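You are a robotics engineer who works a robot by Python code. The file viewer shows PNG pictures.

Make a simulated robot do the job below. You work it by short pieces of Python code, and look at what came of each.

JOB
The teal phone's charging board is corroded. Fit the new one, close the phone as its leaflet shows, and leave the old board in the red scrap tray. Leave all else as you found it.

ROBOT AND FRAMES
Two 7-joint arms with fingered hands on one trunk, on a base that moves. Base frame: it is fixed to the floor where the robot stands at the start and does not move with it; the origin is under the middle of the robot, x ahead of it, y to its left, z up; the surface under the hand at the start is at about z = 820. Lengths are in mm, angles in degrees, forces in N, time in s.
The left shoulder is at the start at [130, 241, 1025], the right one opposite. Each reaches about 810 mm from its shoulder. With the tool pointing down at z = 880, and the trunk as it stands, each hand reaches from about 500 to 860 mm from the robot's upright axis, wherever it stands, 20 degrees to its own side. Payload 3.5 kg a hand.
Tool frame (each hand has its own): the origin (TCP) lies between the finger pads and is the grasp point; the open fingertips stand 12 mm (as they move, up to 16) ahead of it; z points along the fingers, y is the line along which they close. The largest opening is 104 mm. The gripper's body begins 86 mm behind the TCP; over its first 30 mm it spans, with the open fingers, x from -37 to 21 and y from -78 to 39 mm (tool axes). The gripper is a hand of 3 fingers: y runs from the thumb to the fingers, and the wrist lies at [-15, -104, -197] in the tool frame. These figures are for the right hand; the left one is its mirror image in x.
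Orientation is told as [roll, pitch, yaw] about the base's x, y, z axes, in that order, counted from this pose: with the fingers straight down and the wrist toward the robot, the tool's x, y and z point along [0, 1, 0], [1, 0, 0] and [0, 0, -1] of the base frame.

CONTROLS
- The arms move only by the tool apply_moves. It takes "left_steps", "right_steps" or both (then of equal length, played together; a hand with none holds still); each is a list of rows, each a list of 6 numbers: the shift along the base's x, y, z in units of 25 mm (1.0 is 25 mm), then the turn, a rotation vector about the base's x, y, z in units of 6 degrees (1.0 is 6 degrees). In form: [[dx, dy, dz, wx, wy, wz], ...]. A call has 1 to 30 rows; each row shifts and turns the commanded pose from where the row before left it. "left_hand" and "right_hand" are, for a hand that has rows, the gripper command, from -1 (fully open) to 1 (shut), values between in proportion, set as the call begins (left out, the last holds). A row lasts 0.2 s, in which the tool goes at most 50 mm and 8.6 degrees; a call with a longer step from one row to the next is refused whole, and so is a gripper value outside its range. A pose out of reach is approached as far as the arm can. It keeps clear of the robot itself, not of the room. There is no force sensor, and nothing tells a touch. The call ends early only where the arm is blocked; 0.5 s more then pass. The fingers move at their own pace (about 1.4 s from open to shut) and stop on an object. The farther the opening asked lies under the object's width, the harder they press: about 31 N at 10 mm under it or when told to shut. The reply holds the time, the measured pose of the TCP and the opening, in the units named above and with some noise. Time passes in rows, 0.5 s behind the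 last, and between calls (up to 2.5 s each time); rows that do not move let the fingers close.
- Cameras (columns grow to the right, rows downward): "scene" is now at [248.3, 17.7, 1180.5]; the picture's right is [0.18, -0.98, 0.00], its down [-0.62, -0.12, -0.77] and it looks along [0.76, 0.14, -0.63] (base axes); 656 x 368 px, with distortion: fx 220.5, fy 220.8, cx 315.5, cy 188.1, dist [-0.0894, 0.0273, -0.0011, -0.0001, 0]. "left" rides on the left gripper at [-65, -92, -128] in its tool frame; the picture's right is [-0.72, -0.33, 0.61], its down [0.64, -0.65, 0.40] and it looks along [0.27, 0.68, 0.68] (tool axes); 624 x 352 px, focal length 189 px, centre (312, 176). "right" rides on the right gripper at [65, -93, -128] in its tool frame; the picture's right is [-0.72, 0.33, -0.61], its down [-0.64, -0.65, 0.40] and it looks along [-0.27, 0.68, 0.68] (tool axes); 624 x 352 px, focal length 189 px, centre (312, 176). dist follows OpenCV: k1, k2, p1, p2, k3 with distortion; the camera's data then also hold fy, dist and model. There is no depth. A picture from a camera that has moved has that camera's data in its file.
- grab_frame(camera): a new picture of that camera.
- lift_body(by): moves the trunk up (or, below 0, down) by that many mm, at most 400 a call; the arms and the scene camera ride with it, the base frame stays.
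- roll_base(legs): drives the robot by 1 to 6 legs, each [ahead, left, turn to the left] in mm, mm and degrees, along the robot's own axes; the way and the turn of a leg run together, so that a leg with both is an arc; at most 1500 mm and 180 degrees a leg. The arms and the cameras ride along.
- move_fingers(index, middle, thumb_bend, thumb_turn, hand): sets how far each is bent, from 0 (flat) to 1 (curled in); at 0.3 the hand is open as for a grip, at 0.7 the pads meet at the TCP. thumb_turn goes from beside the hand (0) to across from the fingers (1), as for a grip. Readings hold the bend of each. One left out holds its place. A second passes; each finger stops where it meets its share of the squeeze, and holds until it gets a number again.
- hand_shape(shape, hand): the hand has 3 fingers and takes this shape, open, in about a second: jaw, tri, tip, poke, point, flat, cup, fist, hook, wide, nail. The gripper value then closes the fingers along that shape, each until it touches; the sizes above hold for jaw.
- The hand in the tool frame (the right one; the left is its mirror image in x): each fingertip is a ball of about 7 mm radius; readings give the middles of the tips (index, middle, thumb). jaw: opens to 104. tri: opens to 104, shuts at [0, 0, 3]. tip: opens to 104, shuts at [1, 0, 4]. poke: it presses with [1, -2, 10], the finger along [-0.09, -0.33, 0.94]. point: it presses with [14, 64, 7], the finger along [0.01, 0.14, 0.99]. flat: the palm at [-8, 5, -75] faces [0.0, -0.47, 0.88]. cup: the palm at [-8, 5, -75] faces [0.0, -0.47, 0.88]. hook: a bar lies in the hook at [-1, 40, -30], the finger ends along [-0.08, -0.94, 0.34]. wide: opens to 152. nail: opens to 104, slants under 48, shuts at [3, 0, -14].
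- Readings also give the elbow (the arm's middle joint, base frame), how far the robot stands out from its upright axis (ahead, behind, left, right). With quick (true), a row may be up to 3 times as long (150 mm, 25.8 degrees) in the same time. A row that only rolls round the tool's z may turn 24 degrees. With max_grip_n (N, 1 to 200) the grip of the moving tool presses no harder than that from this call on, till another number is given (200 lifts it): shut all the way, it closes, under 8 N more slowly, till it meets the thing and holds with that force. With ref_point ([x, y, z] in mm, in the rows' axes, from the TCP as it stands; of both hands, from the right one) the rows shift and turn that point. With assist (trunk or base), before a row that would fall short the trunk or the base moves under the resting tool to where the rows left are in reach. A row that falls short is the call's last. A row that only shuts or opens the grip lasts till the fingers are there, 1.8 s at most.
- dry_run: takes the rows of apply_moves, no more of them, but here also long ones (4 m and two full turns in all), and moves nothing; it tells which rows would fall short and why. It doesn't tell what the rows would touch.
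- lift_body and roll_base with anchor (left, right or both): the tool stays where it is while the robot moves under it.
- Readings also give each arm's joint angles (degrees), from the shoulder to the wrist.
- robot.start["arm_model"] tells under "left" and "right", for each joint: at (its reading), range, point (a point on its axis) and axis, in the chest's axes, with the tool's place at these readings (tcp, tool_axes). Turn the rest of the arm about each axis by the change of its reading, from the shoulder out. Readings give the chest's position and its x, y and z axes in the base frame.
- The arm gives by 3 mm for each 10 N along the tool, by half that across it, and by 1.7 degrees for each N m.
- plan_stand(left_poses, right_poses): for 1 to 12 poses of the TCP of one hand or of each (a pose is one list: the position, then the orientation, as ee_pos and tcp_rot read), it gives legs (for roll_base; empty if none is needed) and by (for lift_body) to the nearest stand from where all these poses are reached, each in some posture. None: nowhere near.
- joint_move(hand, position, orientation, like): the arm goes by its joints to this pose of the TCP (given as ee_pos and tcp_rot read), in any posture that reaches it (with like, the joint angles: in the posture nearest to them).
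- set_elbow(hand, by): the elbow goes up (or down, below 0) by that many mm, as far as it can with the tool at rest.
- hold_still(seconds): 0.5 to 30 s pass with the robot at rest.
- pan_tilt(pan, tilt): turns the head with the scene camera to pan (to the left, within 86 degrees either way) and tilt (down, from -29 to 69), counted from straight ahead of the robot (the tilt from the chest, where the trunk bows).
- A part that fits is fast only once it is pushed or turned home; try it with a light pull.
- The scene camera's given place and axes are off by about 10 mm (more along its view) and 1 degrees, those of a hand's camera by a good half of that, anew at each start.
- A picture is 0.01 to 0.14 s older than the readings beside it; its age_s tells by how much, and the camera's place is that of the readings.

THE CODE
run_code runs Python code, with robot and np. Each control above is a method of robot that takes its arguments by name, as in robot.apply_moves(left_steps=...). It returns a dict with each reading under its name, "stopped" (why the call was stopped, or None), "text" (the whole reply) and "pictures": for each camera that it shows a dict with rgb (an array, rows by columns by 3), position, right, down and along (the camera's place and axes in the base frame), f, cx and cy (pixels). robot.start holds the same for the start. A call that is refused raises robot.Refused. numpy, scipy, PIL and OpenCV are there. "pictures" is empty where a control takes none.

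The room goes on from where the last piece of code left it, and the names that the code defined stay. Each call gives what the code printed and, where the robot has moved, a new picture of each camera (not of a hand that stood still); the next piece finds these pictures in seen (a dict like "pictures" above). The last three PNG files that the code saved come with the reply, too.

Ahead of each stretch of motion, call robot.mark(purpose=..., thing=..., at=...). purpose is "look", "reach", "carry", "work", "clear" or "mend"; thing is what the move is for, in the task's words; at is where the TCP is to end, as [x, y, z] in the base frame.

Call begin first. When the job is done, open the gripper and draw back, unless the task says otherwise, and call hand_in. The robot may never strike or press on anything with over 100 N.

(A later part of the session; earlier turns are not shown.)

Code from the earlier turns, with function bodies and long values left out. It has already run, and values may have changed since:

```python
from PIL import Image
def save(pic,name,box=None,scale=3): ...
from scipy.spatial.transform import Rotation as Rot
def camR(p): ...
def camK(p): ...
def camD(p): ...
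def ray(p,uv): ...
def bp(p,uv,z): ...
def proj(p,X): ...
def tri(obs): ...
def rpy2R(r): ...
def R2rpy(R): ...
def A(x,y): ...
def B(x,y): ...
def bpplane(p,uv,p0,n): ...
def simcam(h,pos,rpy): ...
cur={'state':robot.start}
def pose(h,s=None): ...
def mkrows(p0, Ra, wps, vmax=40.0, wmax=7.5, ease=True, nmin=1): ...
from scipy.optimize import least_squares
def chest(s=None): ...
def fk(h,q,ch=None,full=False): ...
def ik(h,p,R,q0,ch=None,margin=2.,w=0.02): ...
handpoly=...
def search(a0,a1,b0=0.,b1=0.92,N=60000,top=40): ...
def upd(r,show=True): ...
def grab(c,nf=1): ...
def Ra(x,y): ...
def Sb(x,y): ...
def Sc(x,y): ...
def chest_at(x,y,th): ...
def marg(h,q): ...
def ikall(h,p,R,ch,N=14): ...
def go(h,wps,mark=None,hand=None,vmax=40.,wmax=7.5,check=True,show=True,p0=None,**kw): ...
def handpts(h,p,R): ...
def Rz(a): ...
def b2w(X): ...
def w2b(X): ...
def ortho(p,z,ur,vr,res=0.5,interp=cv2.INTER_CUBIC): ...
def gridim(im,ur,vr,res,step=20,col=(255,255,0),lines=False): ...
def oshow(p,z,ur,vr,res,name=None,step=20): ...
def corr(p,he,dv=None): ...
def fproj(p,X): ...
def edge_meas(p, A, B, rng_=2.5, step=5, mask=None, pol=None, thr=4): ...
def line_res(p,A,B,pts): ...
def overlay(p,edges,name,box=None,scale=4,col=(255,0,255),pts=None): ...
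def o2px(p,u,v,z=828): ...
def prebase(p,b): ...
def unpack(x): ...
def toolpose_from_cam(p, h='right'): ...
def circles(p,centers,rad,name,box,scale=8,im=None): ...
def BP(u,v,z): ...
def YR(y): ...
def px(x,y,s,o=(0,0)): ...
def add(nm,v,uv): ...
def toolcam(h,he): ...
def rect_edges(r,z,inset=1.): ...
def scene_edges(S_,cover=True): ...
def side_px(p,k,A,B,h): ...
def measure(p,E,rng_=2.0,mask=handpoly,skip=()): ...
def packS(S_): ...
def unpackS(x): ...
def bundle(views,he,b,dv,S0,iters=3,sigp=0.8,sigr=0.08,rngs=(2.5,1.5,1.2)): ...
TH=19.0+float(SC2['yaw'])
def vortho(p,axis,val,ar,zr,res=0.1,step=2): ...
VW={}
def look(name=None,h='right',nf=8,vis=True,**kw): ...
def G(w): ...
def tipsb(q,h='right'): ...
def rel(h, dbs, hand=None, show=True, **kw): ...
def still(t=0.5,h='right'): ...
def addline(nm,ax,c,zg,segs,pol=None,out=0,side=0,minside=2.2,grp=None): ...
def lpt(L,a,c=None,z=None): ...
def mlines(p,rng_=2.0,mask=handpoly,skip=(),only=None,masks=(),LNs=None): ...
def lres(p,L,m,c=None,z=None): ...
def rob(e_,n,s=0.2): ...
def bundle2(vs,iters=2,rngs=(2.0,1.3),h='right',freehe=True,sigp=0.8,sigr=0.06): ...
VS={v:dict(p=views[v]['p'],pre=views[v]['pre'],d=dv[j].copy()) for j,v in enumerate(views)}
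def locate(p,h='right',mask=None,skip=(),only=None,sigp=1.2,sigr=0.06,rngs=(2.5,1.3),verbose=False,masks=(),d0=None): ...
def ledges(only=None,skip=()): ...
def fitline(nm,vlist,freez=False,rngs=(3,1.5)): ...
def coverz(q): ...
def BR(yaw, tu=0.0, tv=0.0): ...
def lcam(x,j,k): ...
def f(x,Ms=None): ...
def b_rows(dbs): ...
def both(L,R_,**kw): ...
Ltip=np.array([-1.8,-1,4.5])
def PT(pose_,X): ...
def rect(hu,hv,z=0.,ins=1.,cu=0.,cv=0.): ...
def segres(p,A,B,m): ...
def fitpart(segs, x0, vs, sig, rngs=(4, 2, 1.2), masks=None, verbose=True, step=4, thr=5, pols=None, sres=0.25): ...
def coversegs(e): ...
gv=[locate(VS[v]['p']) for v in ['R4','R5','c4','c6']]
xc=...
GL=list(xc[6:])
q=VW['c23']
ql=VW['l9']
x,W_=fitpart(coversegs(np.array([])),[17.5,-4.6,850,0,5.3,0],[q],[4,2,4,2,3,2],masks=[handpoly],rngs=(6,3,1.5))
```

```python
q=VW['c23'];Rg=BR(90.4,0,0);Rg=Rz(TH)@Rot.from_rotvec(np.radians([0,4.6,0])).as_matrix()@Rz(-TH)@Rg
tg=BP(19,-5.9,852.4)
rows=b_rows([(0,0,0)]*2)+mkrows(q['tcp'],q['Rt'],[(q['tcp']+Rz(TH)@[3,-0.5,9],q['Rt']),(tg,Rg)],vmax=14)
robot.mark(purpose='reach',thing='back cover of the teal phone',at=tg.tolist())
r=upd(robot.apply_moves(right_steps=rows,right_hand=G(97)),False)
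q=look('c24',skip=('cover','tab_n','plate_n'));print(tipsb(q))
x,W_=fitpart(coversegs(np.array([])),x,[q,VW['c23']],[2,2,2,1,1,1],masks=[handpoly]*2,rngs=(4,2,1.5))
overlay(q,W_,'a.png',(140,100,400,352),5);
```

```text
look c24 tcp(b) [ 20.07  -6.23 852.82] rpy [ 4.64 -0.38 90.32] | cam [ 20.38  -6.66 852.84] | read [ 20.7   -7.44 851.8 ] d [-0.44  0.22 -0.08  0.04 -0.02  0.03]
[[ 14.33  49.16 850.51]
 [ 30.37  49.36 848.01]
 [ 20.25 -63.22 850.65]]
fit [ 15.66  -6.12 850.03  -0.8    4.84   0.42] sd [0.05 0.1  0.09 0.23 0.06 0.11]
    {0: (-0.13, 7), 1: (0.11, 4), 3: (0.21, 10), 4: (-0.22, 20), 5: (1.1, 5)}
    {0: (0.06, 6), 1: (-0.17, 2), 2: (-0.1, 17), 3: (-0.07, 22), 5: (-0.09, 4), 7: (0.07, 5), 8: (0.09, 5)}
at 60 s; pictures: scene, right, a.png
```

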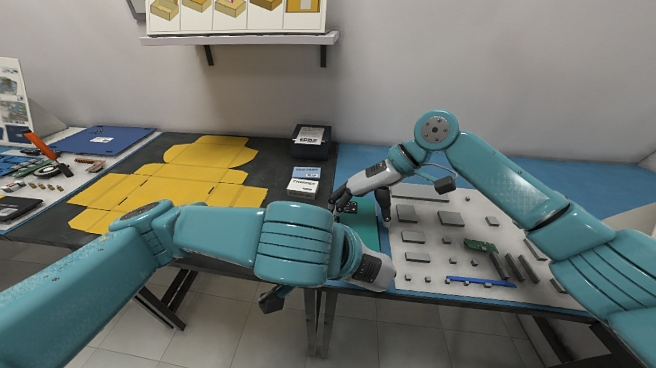

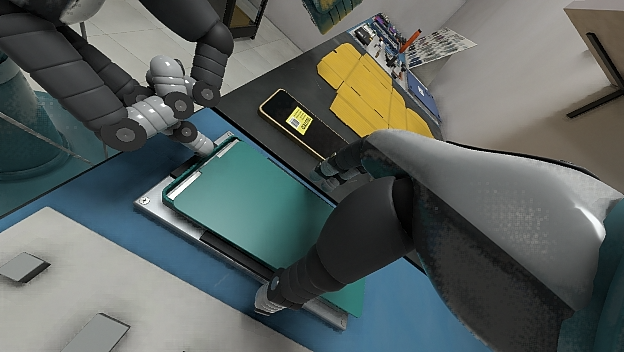

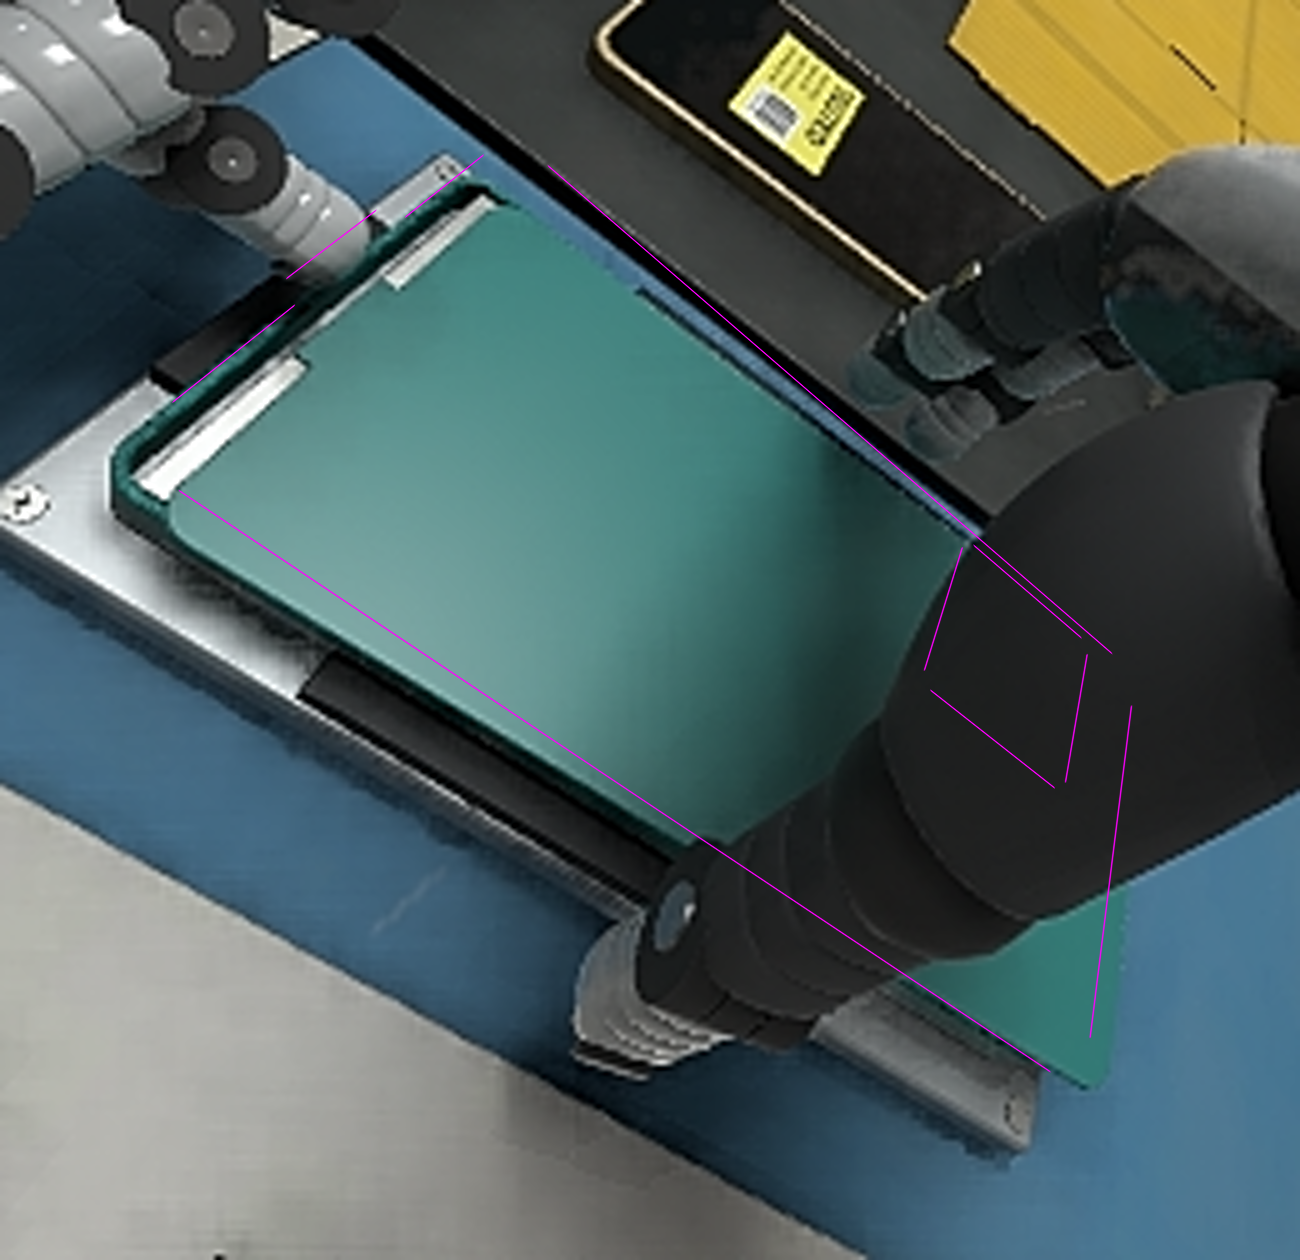

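```python
ql=look('l10',h='left',only=('mat_l','mat_n','tab_n','tab_l'))
cs_=coversegs(np.array([]))[:6]
x,W_=fitpart(cs_,[20,-6,843,0,0,0],[q],[5,3,2,1,1,1],masks=[handpoly],rngs=(7,4,2,1.2))
overlay(q,W_,'a.png',(140,100,400,352),5);overlay(ql,W_,'b.png',(240,160,400,352),6);
Image.fromarray(np.vstack([vortho(q,'v',-44,(-85,65),(826,850))])).save('c.png')
```

```text
look l10 tcp(b) [-75.44  -5.84 857.15] rpy [  43.19   15.23 -100.66] | cam [-74.7   -3.9  855.83] | read [-73.24  -3.76 855.3 ] d [-0.09 -2.    1.2  -0.04 -0.03 -0.01]
fit [ 20.26  -6.13 844.95   0.75   1.06   1.15] sd [0.23 0.19 0.34 0.38 0.49 0.19]
    {0: (0.04, 7), 1: (0.57, 4), 2: (-0.09, 7), 3: (0.03, 36), 4: (-0.04, 22), 5: (-0.73, 5)}
at 60 s; pictures: a.png, b.png, c.png
```

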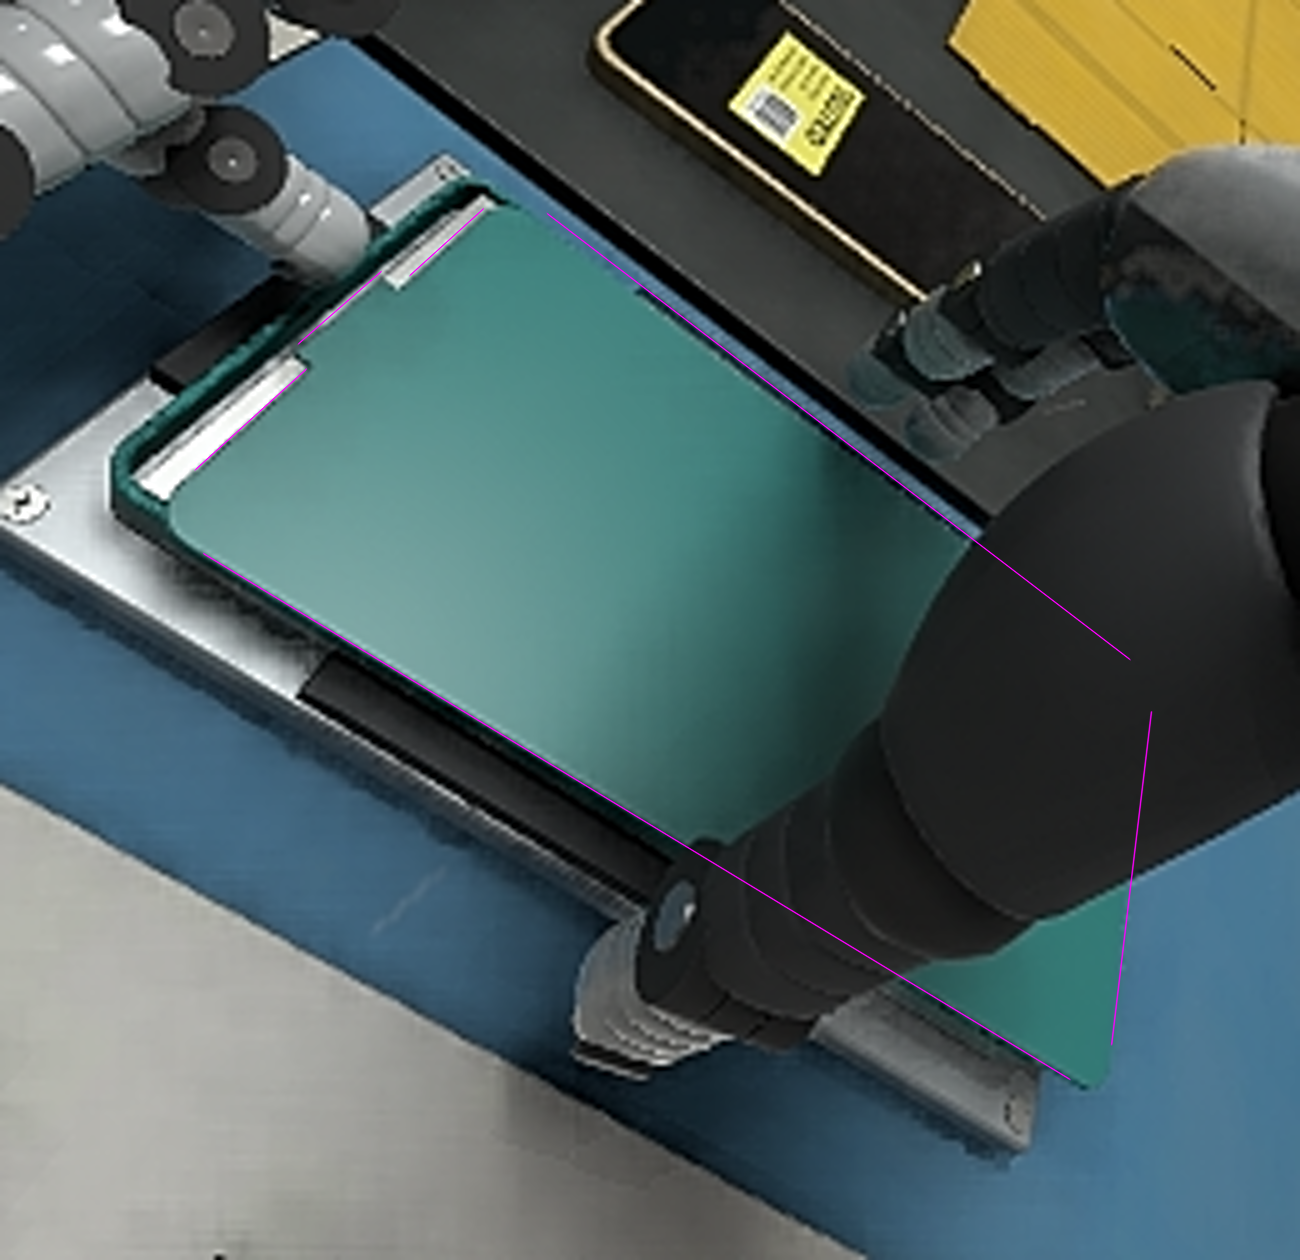

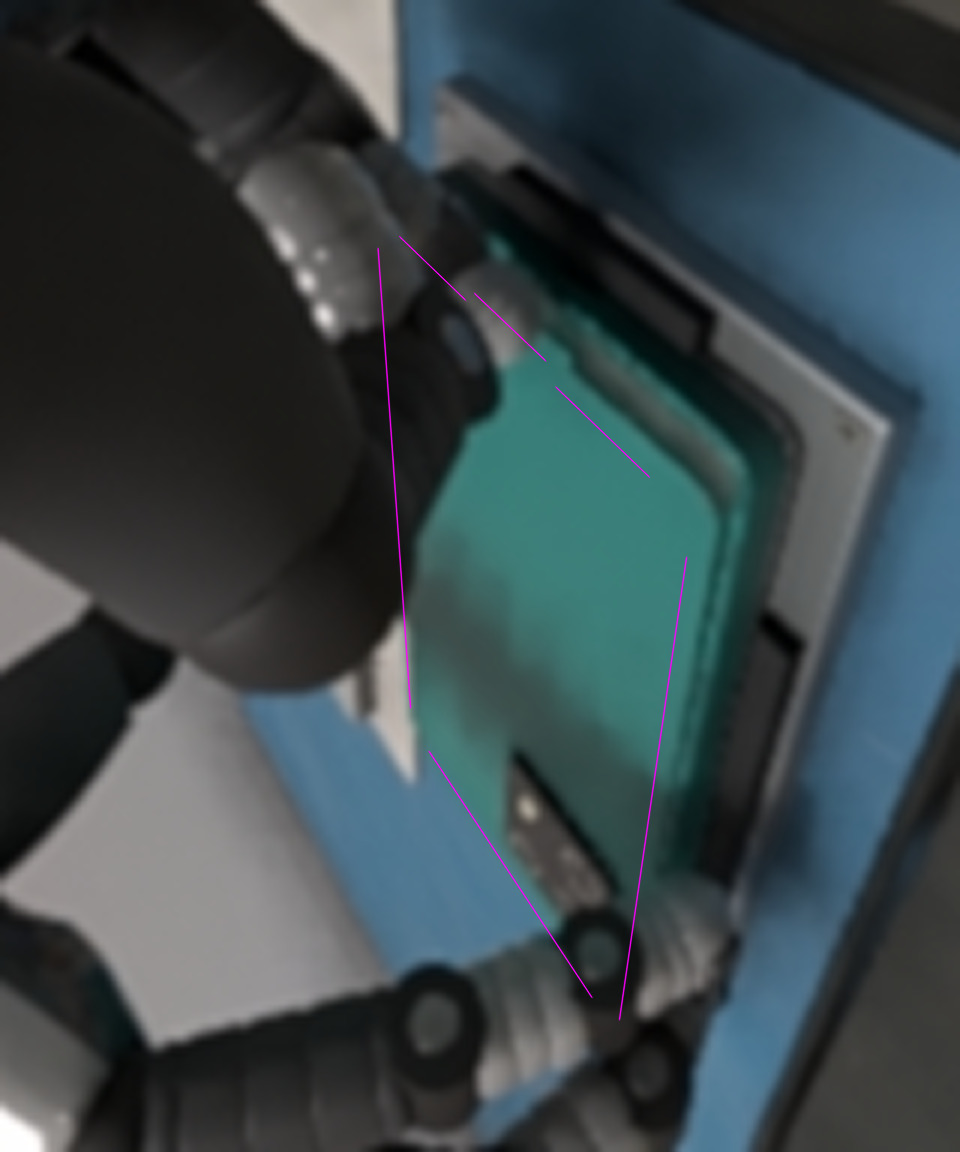

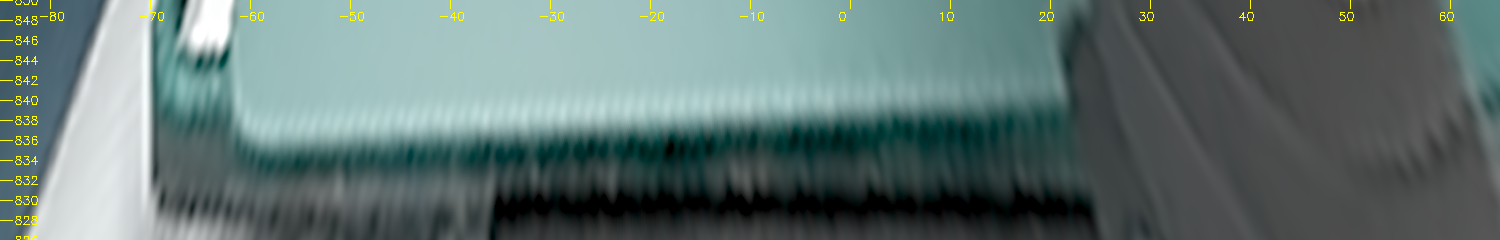

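```python
x,W_=fitpart([cs_[i] for i in (0,1,2,3,5)],[21,-6,842.5,0,0,1],[q],[5,3,.1,.05,.05,1],masks=[handpoly],rngs=(4,2,1.2))
tg=BP(22,-5.4,846.5)
r=go('right',[(tg,YR(90.2))],mark=('reach','back cover of the teal phone'),p0=(q['tcp'],q['Rt']),vmax=2.2,wmax=2,show=False)
q=look('c25',skip=('cover','tab_n','plate_n'));print(tipsb(q))
overlay(q,W_,'a.png',(140,100,400,352),5);
```

```text
fit [ 19.51  -5.58 842.55  -0.    -0.01   0.84] sd [0.07 0.09 0.1  0.05 0.05 0.09]
    {0: (-0.07, 6), 1: (0.04, 4), 2: (1.09, 7), 3: (0.01, 36), 4: (-1.28, 4)}
look c25 tcp(b) [ 22.04  -5.77 846.3 ] rpy [ 0.12  0.08 90.32] | cam [ 23.3   -5.61 845.34] | read [ 23.81  -6.73 846.1 ] d [-1.02 -0.48  1.05 -0.05  0.02  0.05]
[[ 16.52  49.59 843.14]
 [ 32.72  49.78 841.9 ]
 [ 22.35 -62.77 844.58]]
at 61 s; pictures: scene, right, a.png
```

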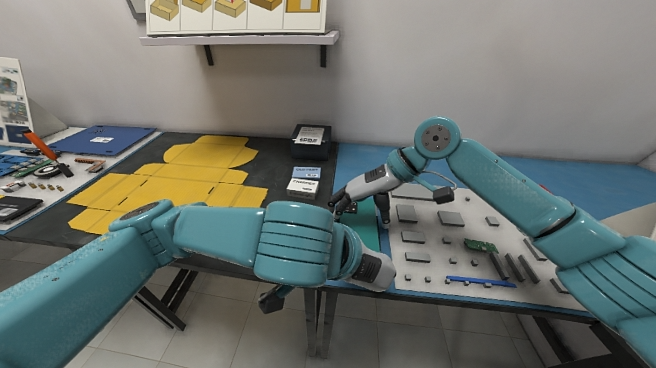

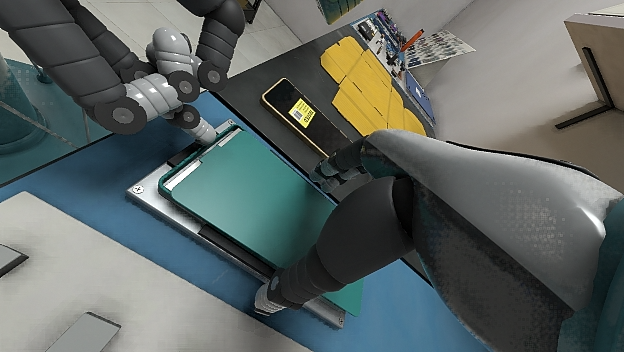

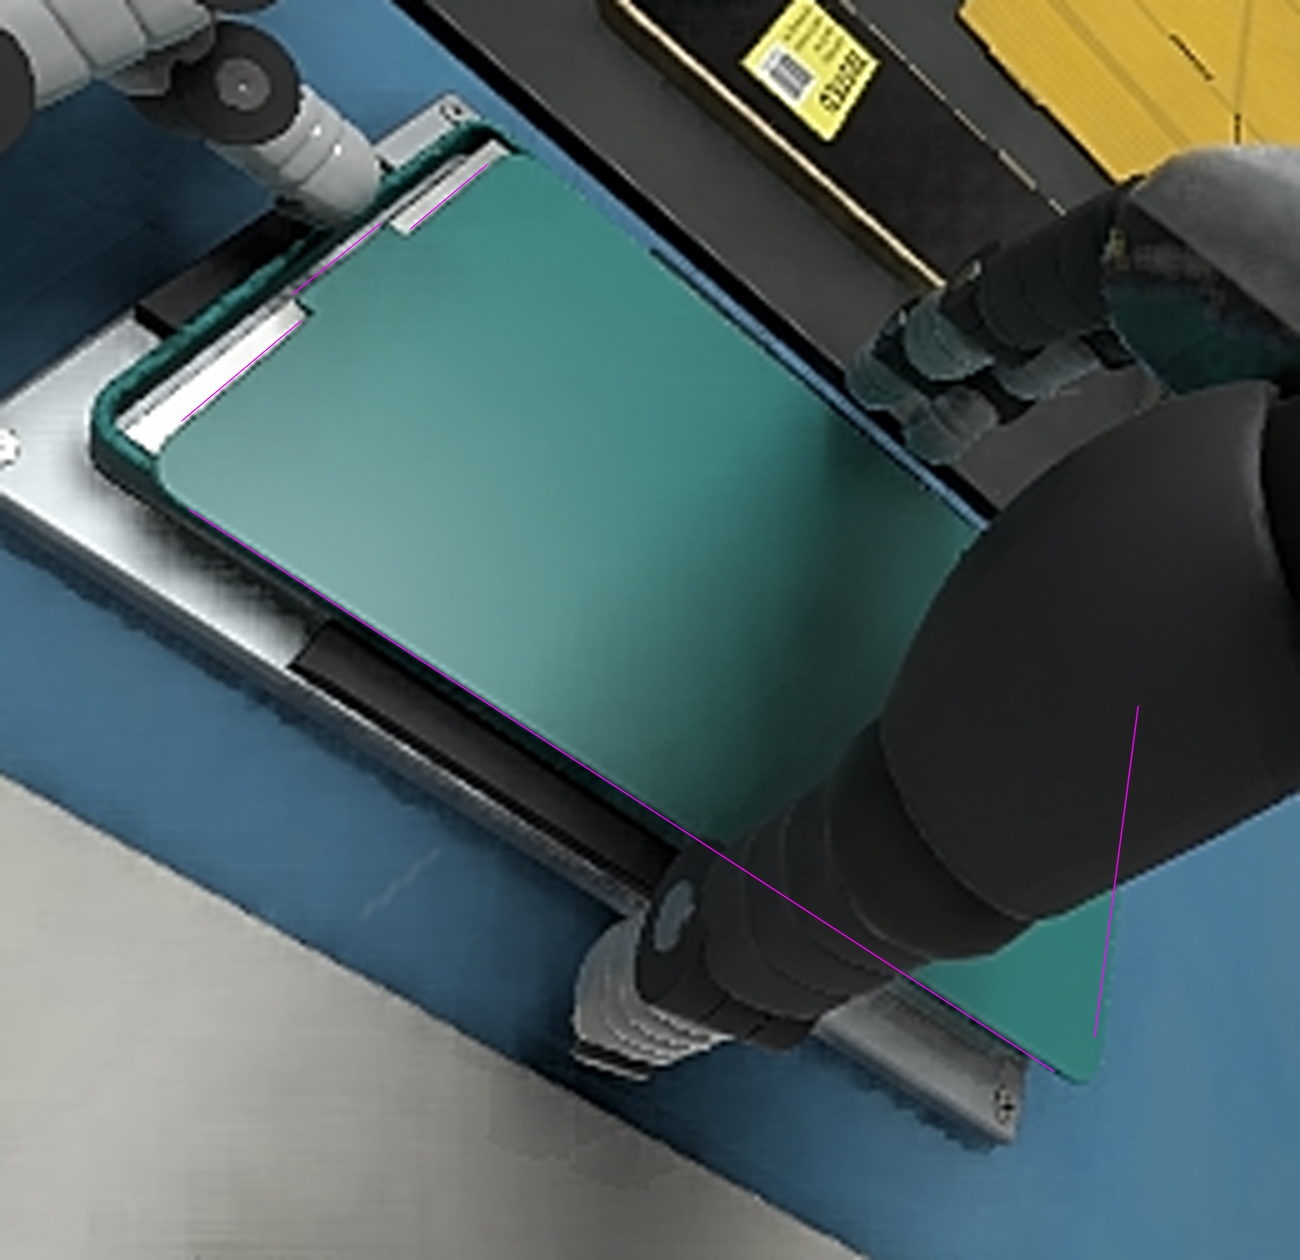

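```python
robot.mark(purpose='reach',thing='back cover of the teal phone',at=q['tcp'].tolist())
rel('right',[(0,0,0)],hand=1,max_grip_n=4)
still()
q=look('c26',skip=('cover','tab_n','plate_n'),nf=4);print(tipsb(q))
robot.mark(purpose='carry',thing='back cover of the teal phone',at=(q['tcp']+[0,0,6]).tolist())
rel('right',[(0,0,1.5)]*4)
q=look('c27',skip=('cover','tab_n','plate_n'));print(tipsb(q))
x,W_=fitpart(cs_,[19.5,-5,848.5,0,0,0.5],[q],[2,2,3,1,2,1],masks=[handpoly],rngs=(4,2,1.2))
overlay(q,W_,'a.png',(140,100,400,352),5);ql2=grab('left',6);save(ql2,'b.png',(240,160,400,352),6)
```

```text
t 62.5 stop None [ 23.19  -6.4  845.9 ] [0.0, -0.1, 109.6] w 75.9 [[6.5, 45.8, 4.0], [-10.2, 46.9, 3.6], [0.3, -43.6, 3.7]]
t 63.0 [ 23.19  -6.4  845.8 ] [0.1, -0.1, 109.6] w 75.9 [[6.5, 45.8, 4.0], [-10.2, 46.9, 3.6], [0.3, -43.6, 3.7]] [0.4, 0.39, 0.41, 0.99]
look c26 tcp(b) [ 22.11  -5.13 846.31] rpy [ 0.16 -0.06 90.37] | cam [ 23.32  -5.03 845.5 ] | read [ 23.19  -6.4  845.8 ] d [-0.98 -0.43  0.88 -0.04  0.02  0.05]
[[ 15.31  40.64 842.38]
 [ 32.    41.84 842.73]
 [ 22.08 -48.72 842.56]]
t 64.3 stop None [ 24.22  -9.2  850.6 ] [0.1, -0.1, 109.5] w 72.1 [[4.7, 42.2, 3.8], [-11.0, 43.7, 3.8], [0.6, -41.5, 3.4]]
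look c27 tcp(b) [ 21.95  -6.63 852.1 ] rpy [ 0.12 -0.11 90.25] | cam [ 21.26  -7.82 851.62] | read [ 24.22  -9.2  850.6 ] d [ 0.19  1.23  0.37  0.06 -0.04  0.01]
[[ 17.06  35.56 848.39]
 [ 32.76  37.13 848.36]
 [ 21.53 -48.12 848.62]]
fit [ 19.68  -3.48 846.78  -1.32  -0.48  -0.31] sd [0.21 0.26 0.34 0.46 0.49 0.22]
    {0: (-0.03, 6), 1: (0.3, 4), 2: (-0.06, 5), 3: (-0.01, 35), 4: (-0.02, 20), 5: (-1.03, 4)}
at 64 s; pictures: scene, right, a.png, b.png
```

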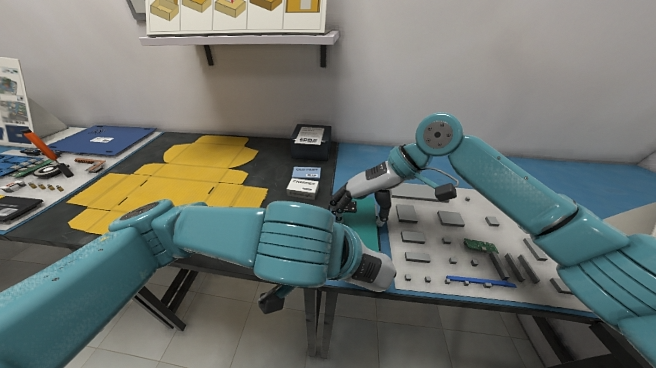

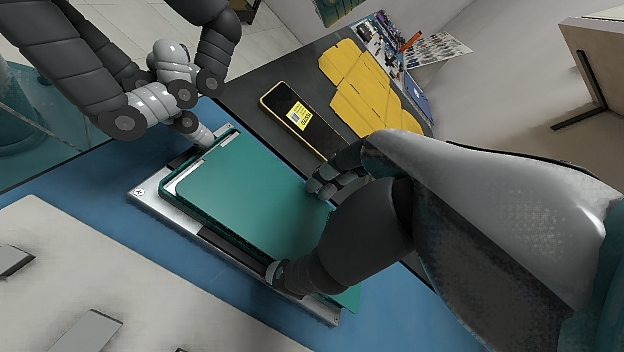

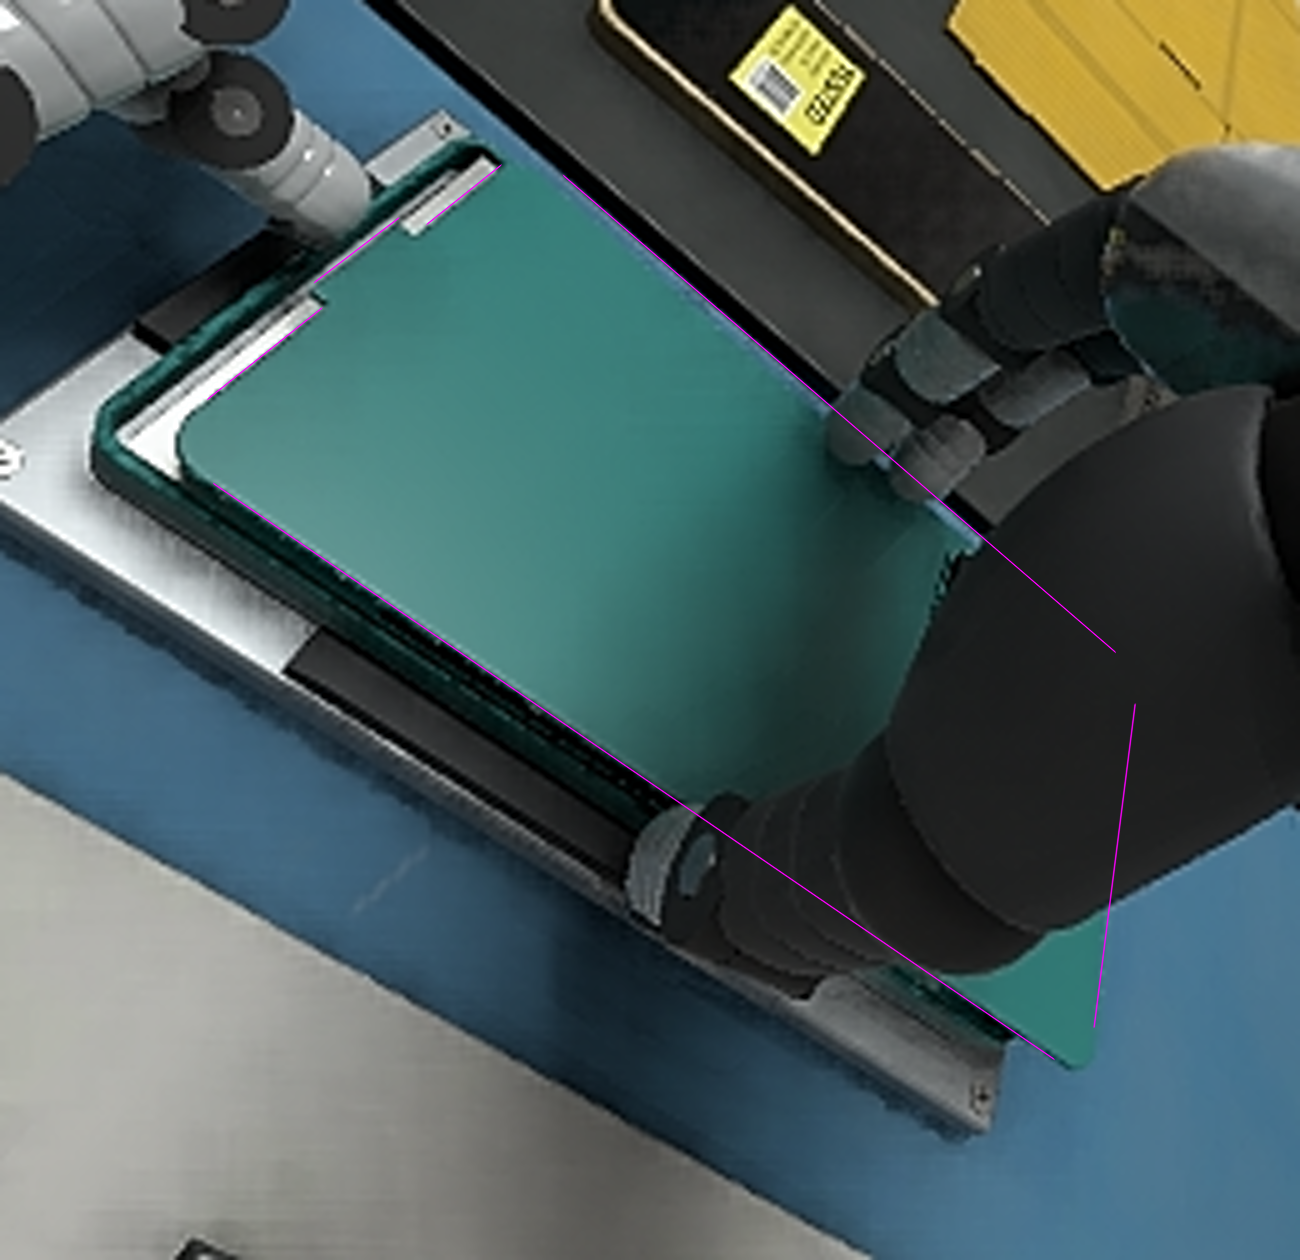

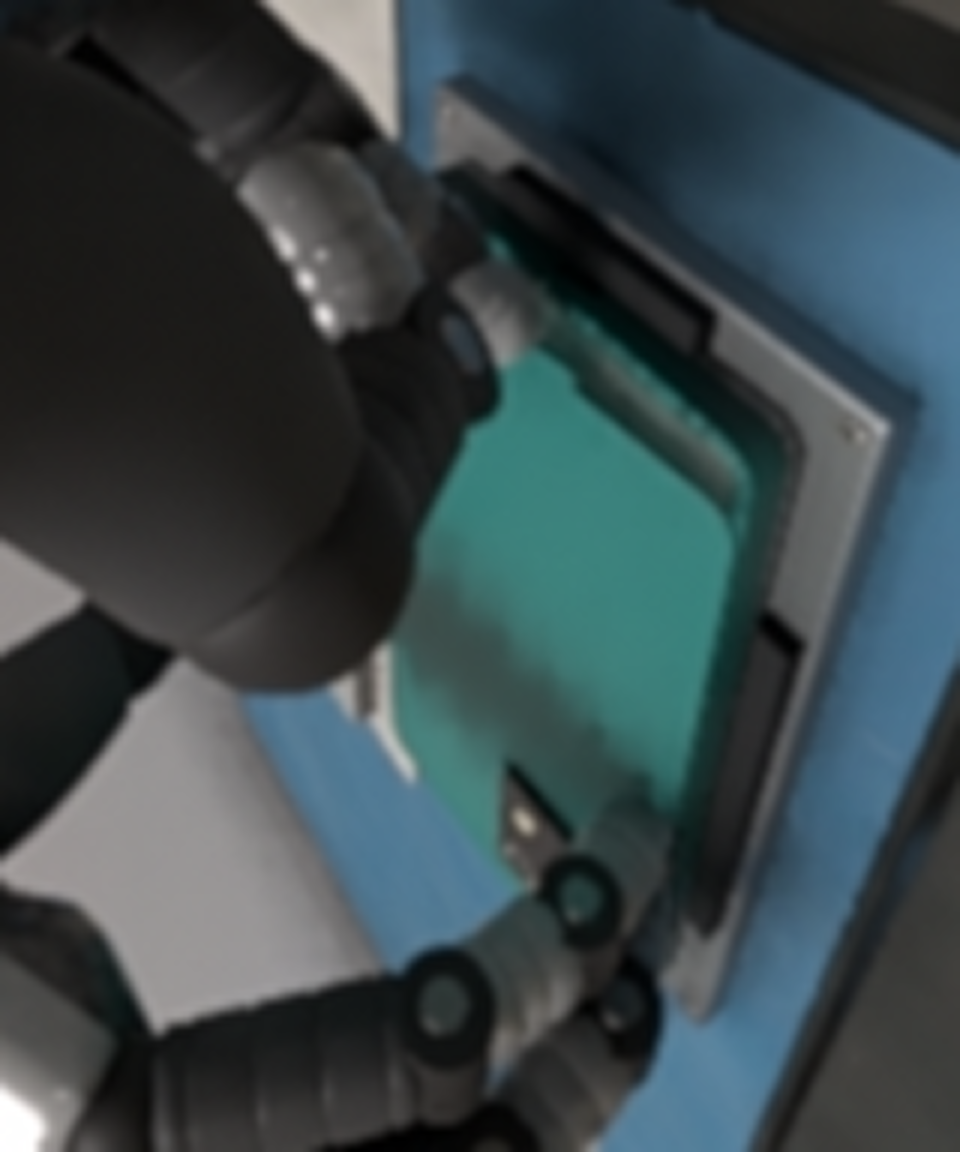

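```python
robot.mark(purpose='mend',thing='back cover of the teal phone',at=(q['tcp']+Rz(TH)@[26,-1,0]).tolist())
rel('right',[(2,0,0)]+[(4.4,-0.2,0)]*5+[(2,0,0)])
q=look('c28',skip=('cover','tab_n','plate_n'));print(tipsb(q))
save(q,'a.png',(100,100,400,352),4);ql2=grab('left',6);save(ql2,'b.png',(240,160,400,352),6)
```

```text
t 66.0 stop None [ 49.28  -8.42 852.8 ] [0.1, -0.1, 109.6] w 70.6 [[6.5, 41.1, 4.3], [-11.0, 43.7, 3.8], [0.6, -41.5, 3.4]]
look c28 tcp(b) [ 48.42  -7.06 852.64] rpy [ 0.17 -0.04 90.3 ] | cam [ 48.48  -8.43 852.03] | read [ 49.28  -8.42 852.8 ] d [-0.42  1.22  0.58  0.02  0.01  0.03]
[[ 41.69  34.01 848.39]
 [ 59.18  36.7  848.84]
 [ 48.03 -48.56 849.22]]
at 66 s; pictures: scene, right, a.png, b.png
```

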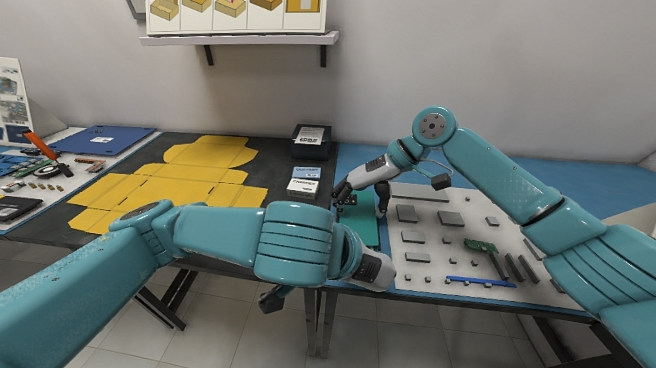

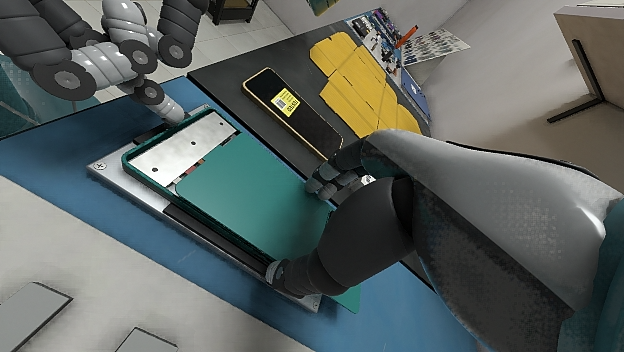

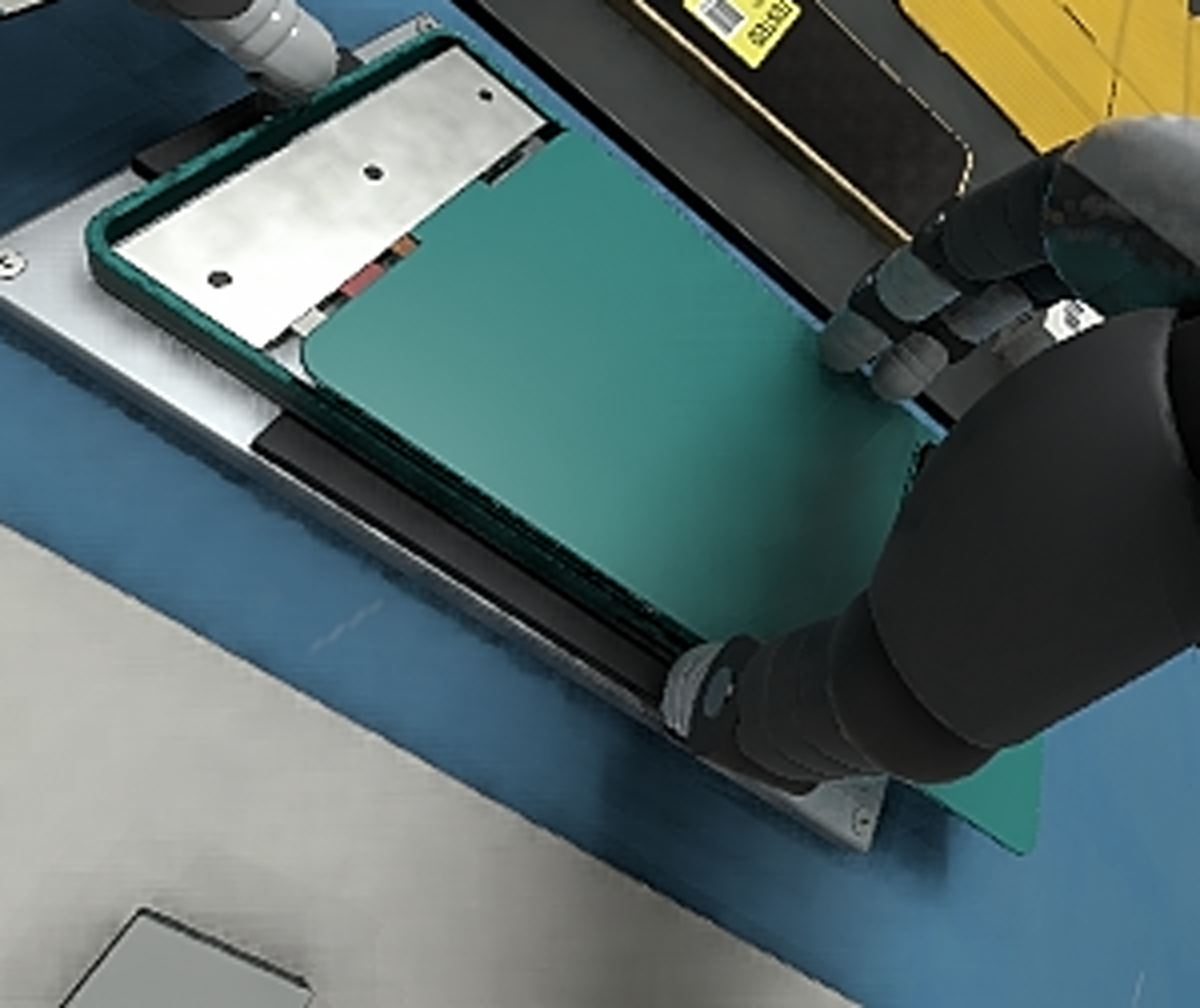

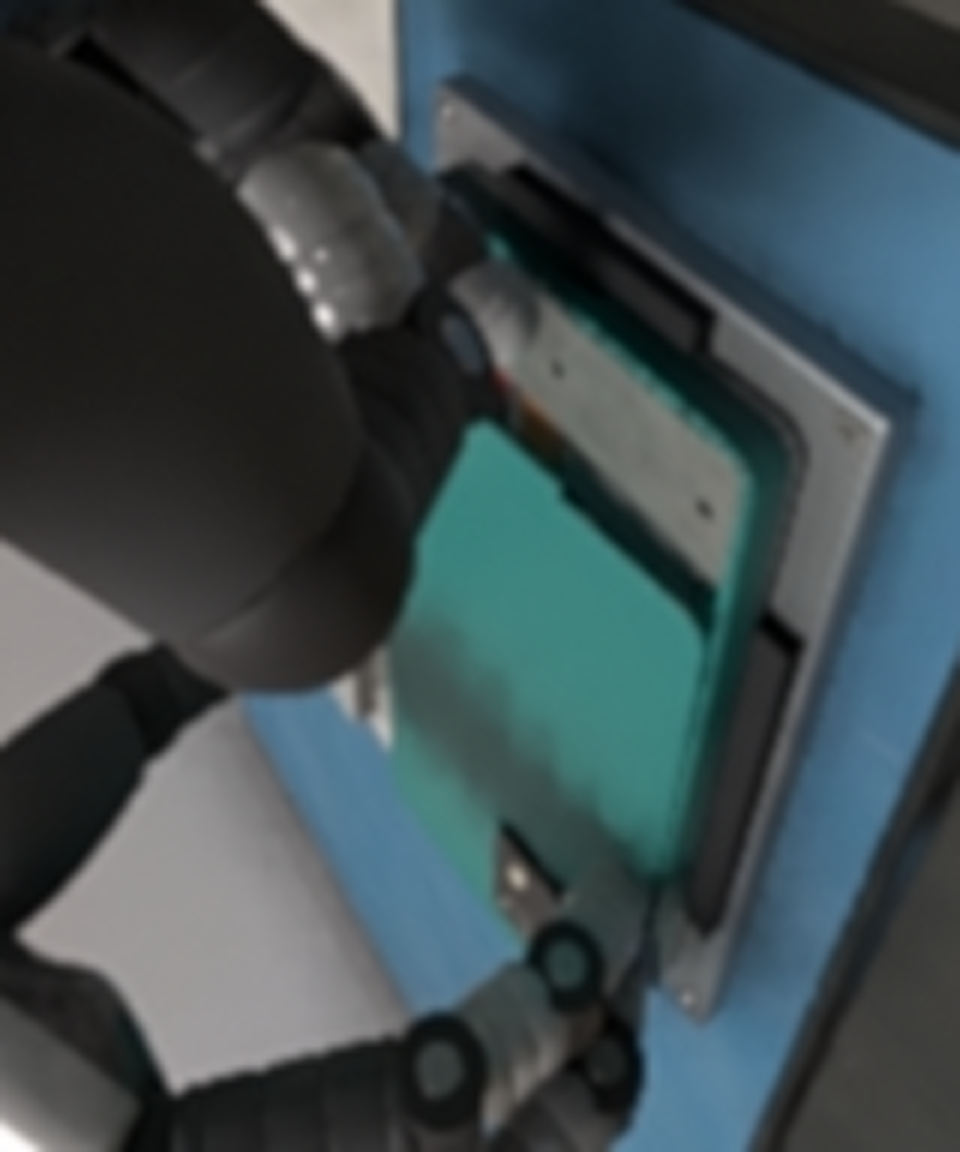

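```python
robot.mark(purpose='mend',thing='back cover of the teal phone',at=BP(100,-4.5,845.4).tolist())
rel('right',[(0,0.1,-3.0/3,4.0/3,0,0)]*3)
q=look('c29',skip=('cover','tab_n','plate_n'),nf=3)
tg=BP(100,-4.5,845.6)
rows=b_rows([(0,0,0),(0,0,0.5)])+mkrows(q['tcp']+[0,0,0.5],q['Rt'],[(BP(80,-5,849),YR(90)),(tg,YR(90))],vmax=12,wmax=3)
d=robot.dry_run(right_steps=rows);print(d['text'][:300])
if 'every row' in d['text']:
    robot.mark(purpose='reach',thing='back cover of the teal phone',at=tg.tolist())
    r=upd(robot.apply_moves(right_steps=rows,right_hand=G(97)))
    q=look('c30',skip=('cover','tab_n','plate_n'));print(tipsb(q))
    x,W_=fitpart([cs_[i] for i in (0,1,2,3,5)],[45.6,-4,842.6,0,0,0],[q],[5,3,.3,.05,.05,1.5],masks=[handpoly],rngs=(6,3,1.2))
    overlay(q,W_,'a.png',(40,60,400,352),4);
```

```text
t 67.1 stop None [ 48.62  -7.87 848.3 ] [0.0, -3.9, 109.6] w 70.3 [[6.5, 41.1, 4.3], [-11.0, 43.7, 3.8], [0.6, -41.5, 3.4]]
look c29 tcp(b) [ 47.84  -6.14 849.31] rpy [ 0.1  -3.94 90.39] | cam [ 48.    -6.45 850.82] | read [ 48.62  -7.87 848.3 ] d [-0.29  0.26 -1.5  -0.    0.02 -0.03]
every row is in reach
right fingertips at the last pose, as now bent (base frame): [[728.0, 235.0, 840.0], [743.0, 243.0, 840.0], [761.0, 158.0, 841.0]]
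t 70.1 stopped None
  left [581.1, 141.3, 855.3] [43.3, 15.1, -81.4] w 0.0 poke q [85.4, 17.7, -69.8, 130.0, 44.0, -88.0, -19.2]
  right [747.9, 198.6, 845.3] [0.1, 0.0, 109.3] w 94.7 jaw q [98.9, 8.5, -63.5, 48.1, 97.2, -81.6, -56.3]
look c30 tcp(b) [100.39  -4.34 845.26] rpy [ 0.18 -0.13 90.  ] | cam [101.44  -3.81 846.56] | read [101.86  -5.28 845.3 ] d [-0.72 -0.93 -1.34  0.03  0.03  0.02]
[[ 95.68  46.17 840.69]
 [111.28  51.16 842.36]
 [100.49 -60.54 842.53]]
fit [ 46.11  -3.8  842.63   0.01   0.01   0.  ] sd [0.2  0.13 0.3  0.05 0.05 0.09]
    {0: (0.17, 9), 1: (-0.0, 5), 3: (-0.01, 57), 4: (-0.25, 6)}
at 70 s; pictures: scene, right, a.png
```

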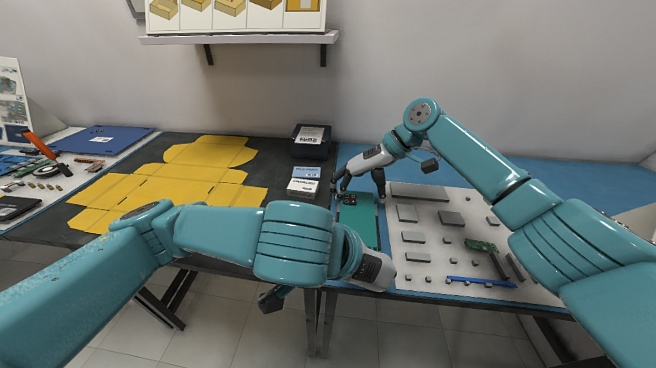

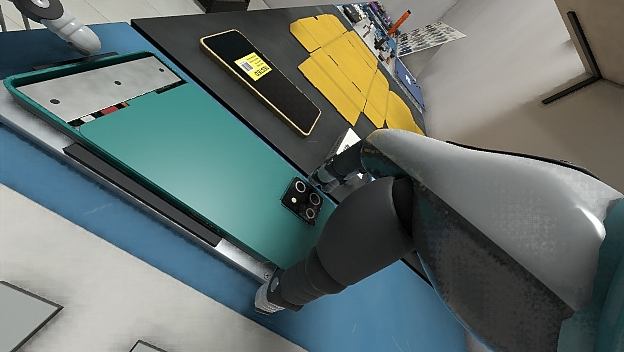

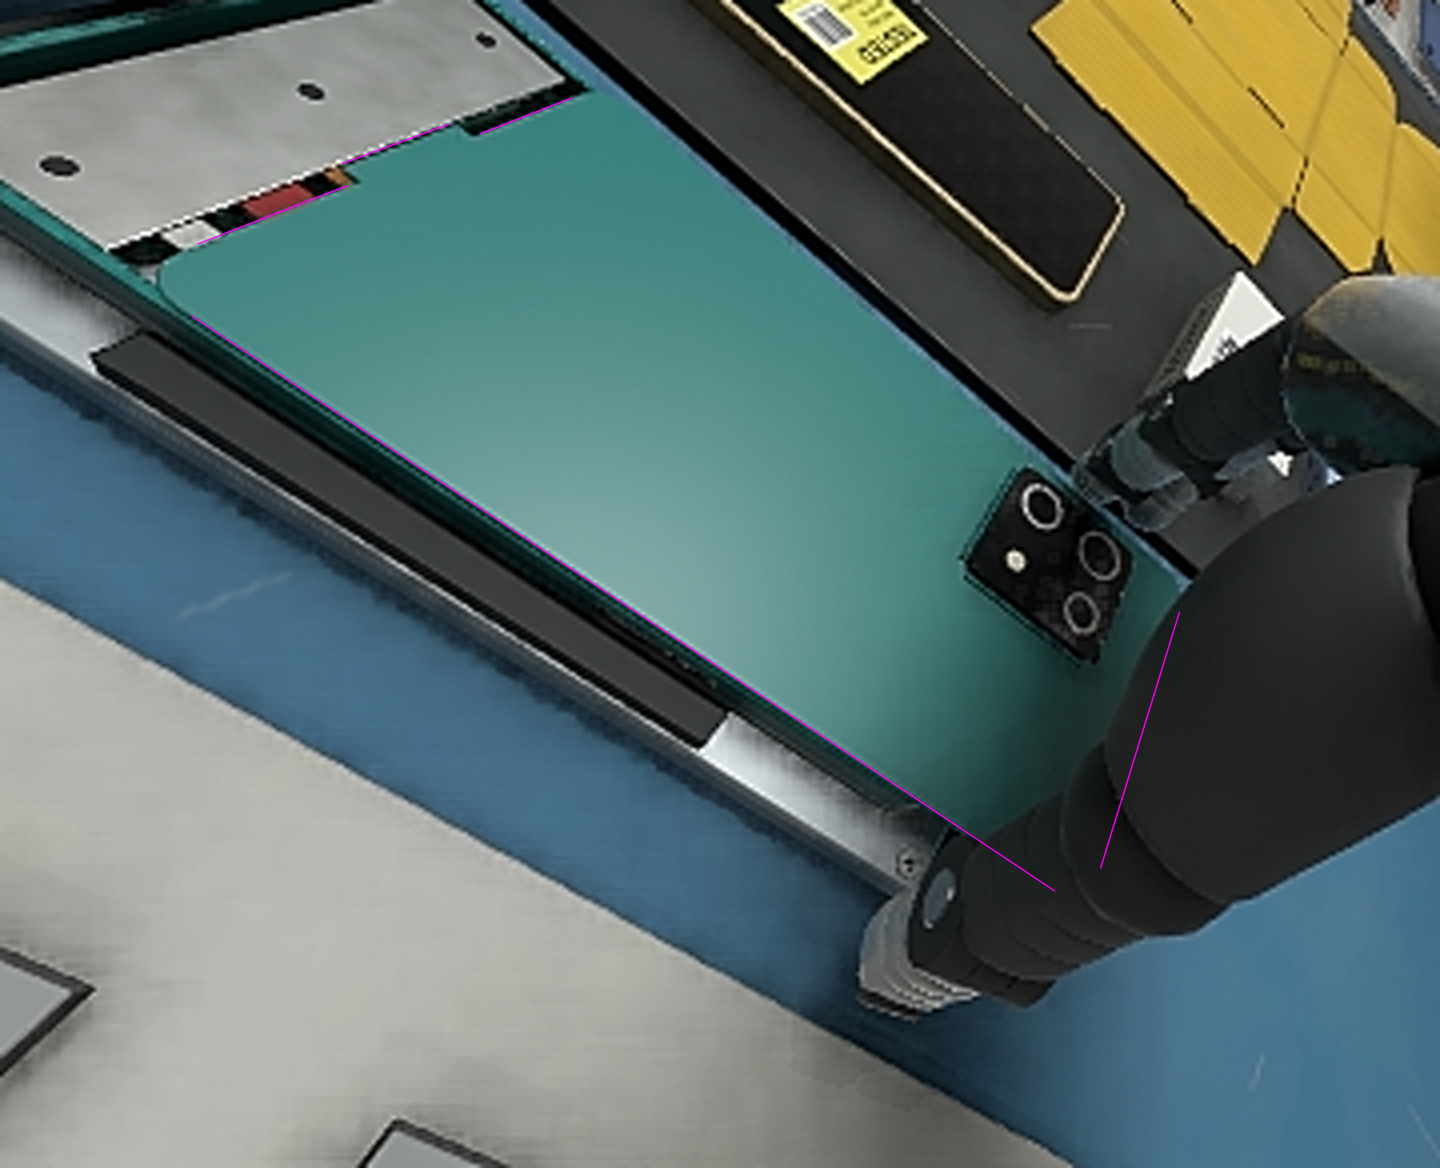

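```python
robot.mark(purpose='reach',thing='back cover of the teal phone',at=q['tcp'].tolist())
rel('right',[(0,0,0)],hand=1,max_grip_n=10)
robot.mark(purpose='carry',thing='back cover of the teal phone',at=(q['tcp']+[0,0,10]).tolist())
rel('right',[(0,0,1.5),(0,0,2),(0,0,3),(0,0,3.5)])
q=look('c31',skip=('cover','tab_n','plate_n'));print(tipsb(q))
cs2=coversegs(np.array([]))
x,W_=fitpart([cs2[i] for i in (0,1,3,5,6,7,8,9)],[46,-4,852,0,0,0],[q],[2,2,3,1,3,1],masks=[handpoly],rngs=(6,3,1.2))
overlay(q,W_,'a.png',(40,60,400,352),4);ql2=grab('left',6);save(ql2,'b.png',(240,160,400,352),6)
```

```text
t 71.6 stop None [102.04  -5.66 845.6 ] [0.0, 0.1, 109.3] w 82.6 [[5.6, 49.1, 5.7], [-11.1, 47.1, 3.5], [-0.1, -42.3, 4.0]]
t 72.9 stop None [100.56  -7.47 854.8 ] [0.2, -0.1, 109.2] w 72.6 [[6.4, 46.0, 6.6], [-11.3, 43.3, 3.9], [1.3, -37.1, 2.6]]
look c31 tcp(b) [100.24  -5.55 856.42] rpy [ 0.11  0.04 90.02] | cam [100.29  -5.64 855.14] | read [100.56  -7.47 854.8 ] d [-0.04  0.09  1.3  -0.02 -0.01  0.04]
[[ 93.81  40.45 849.79]
 [111.52  37.75 852.46]
 [ 98.95 -42.65 853.85]]
fit [ 46.01  -6.45 849.68   1.23   0.34  -1.02] sd [0.19 0.12 0.16 0.35 0.26 0.18]
    {0: (-0.06, 9), 1: (-0.49, 5), 2: (0.1, 51), 3: (0.51, 5), 4: (0.13, 6), 5: (-0.53, 6), 6: (-0.1, 8), 7: (0.15, 7)}
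at 73 s; pictures: scene, right, a.png, b.png
```

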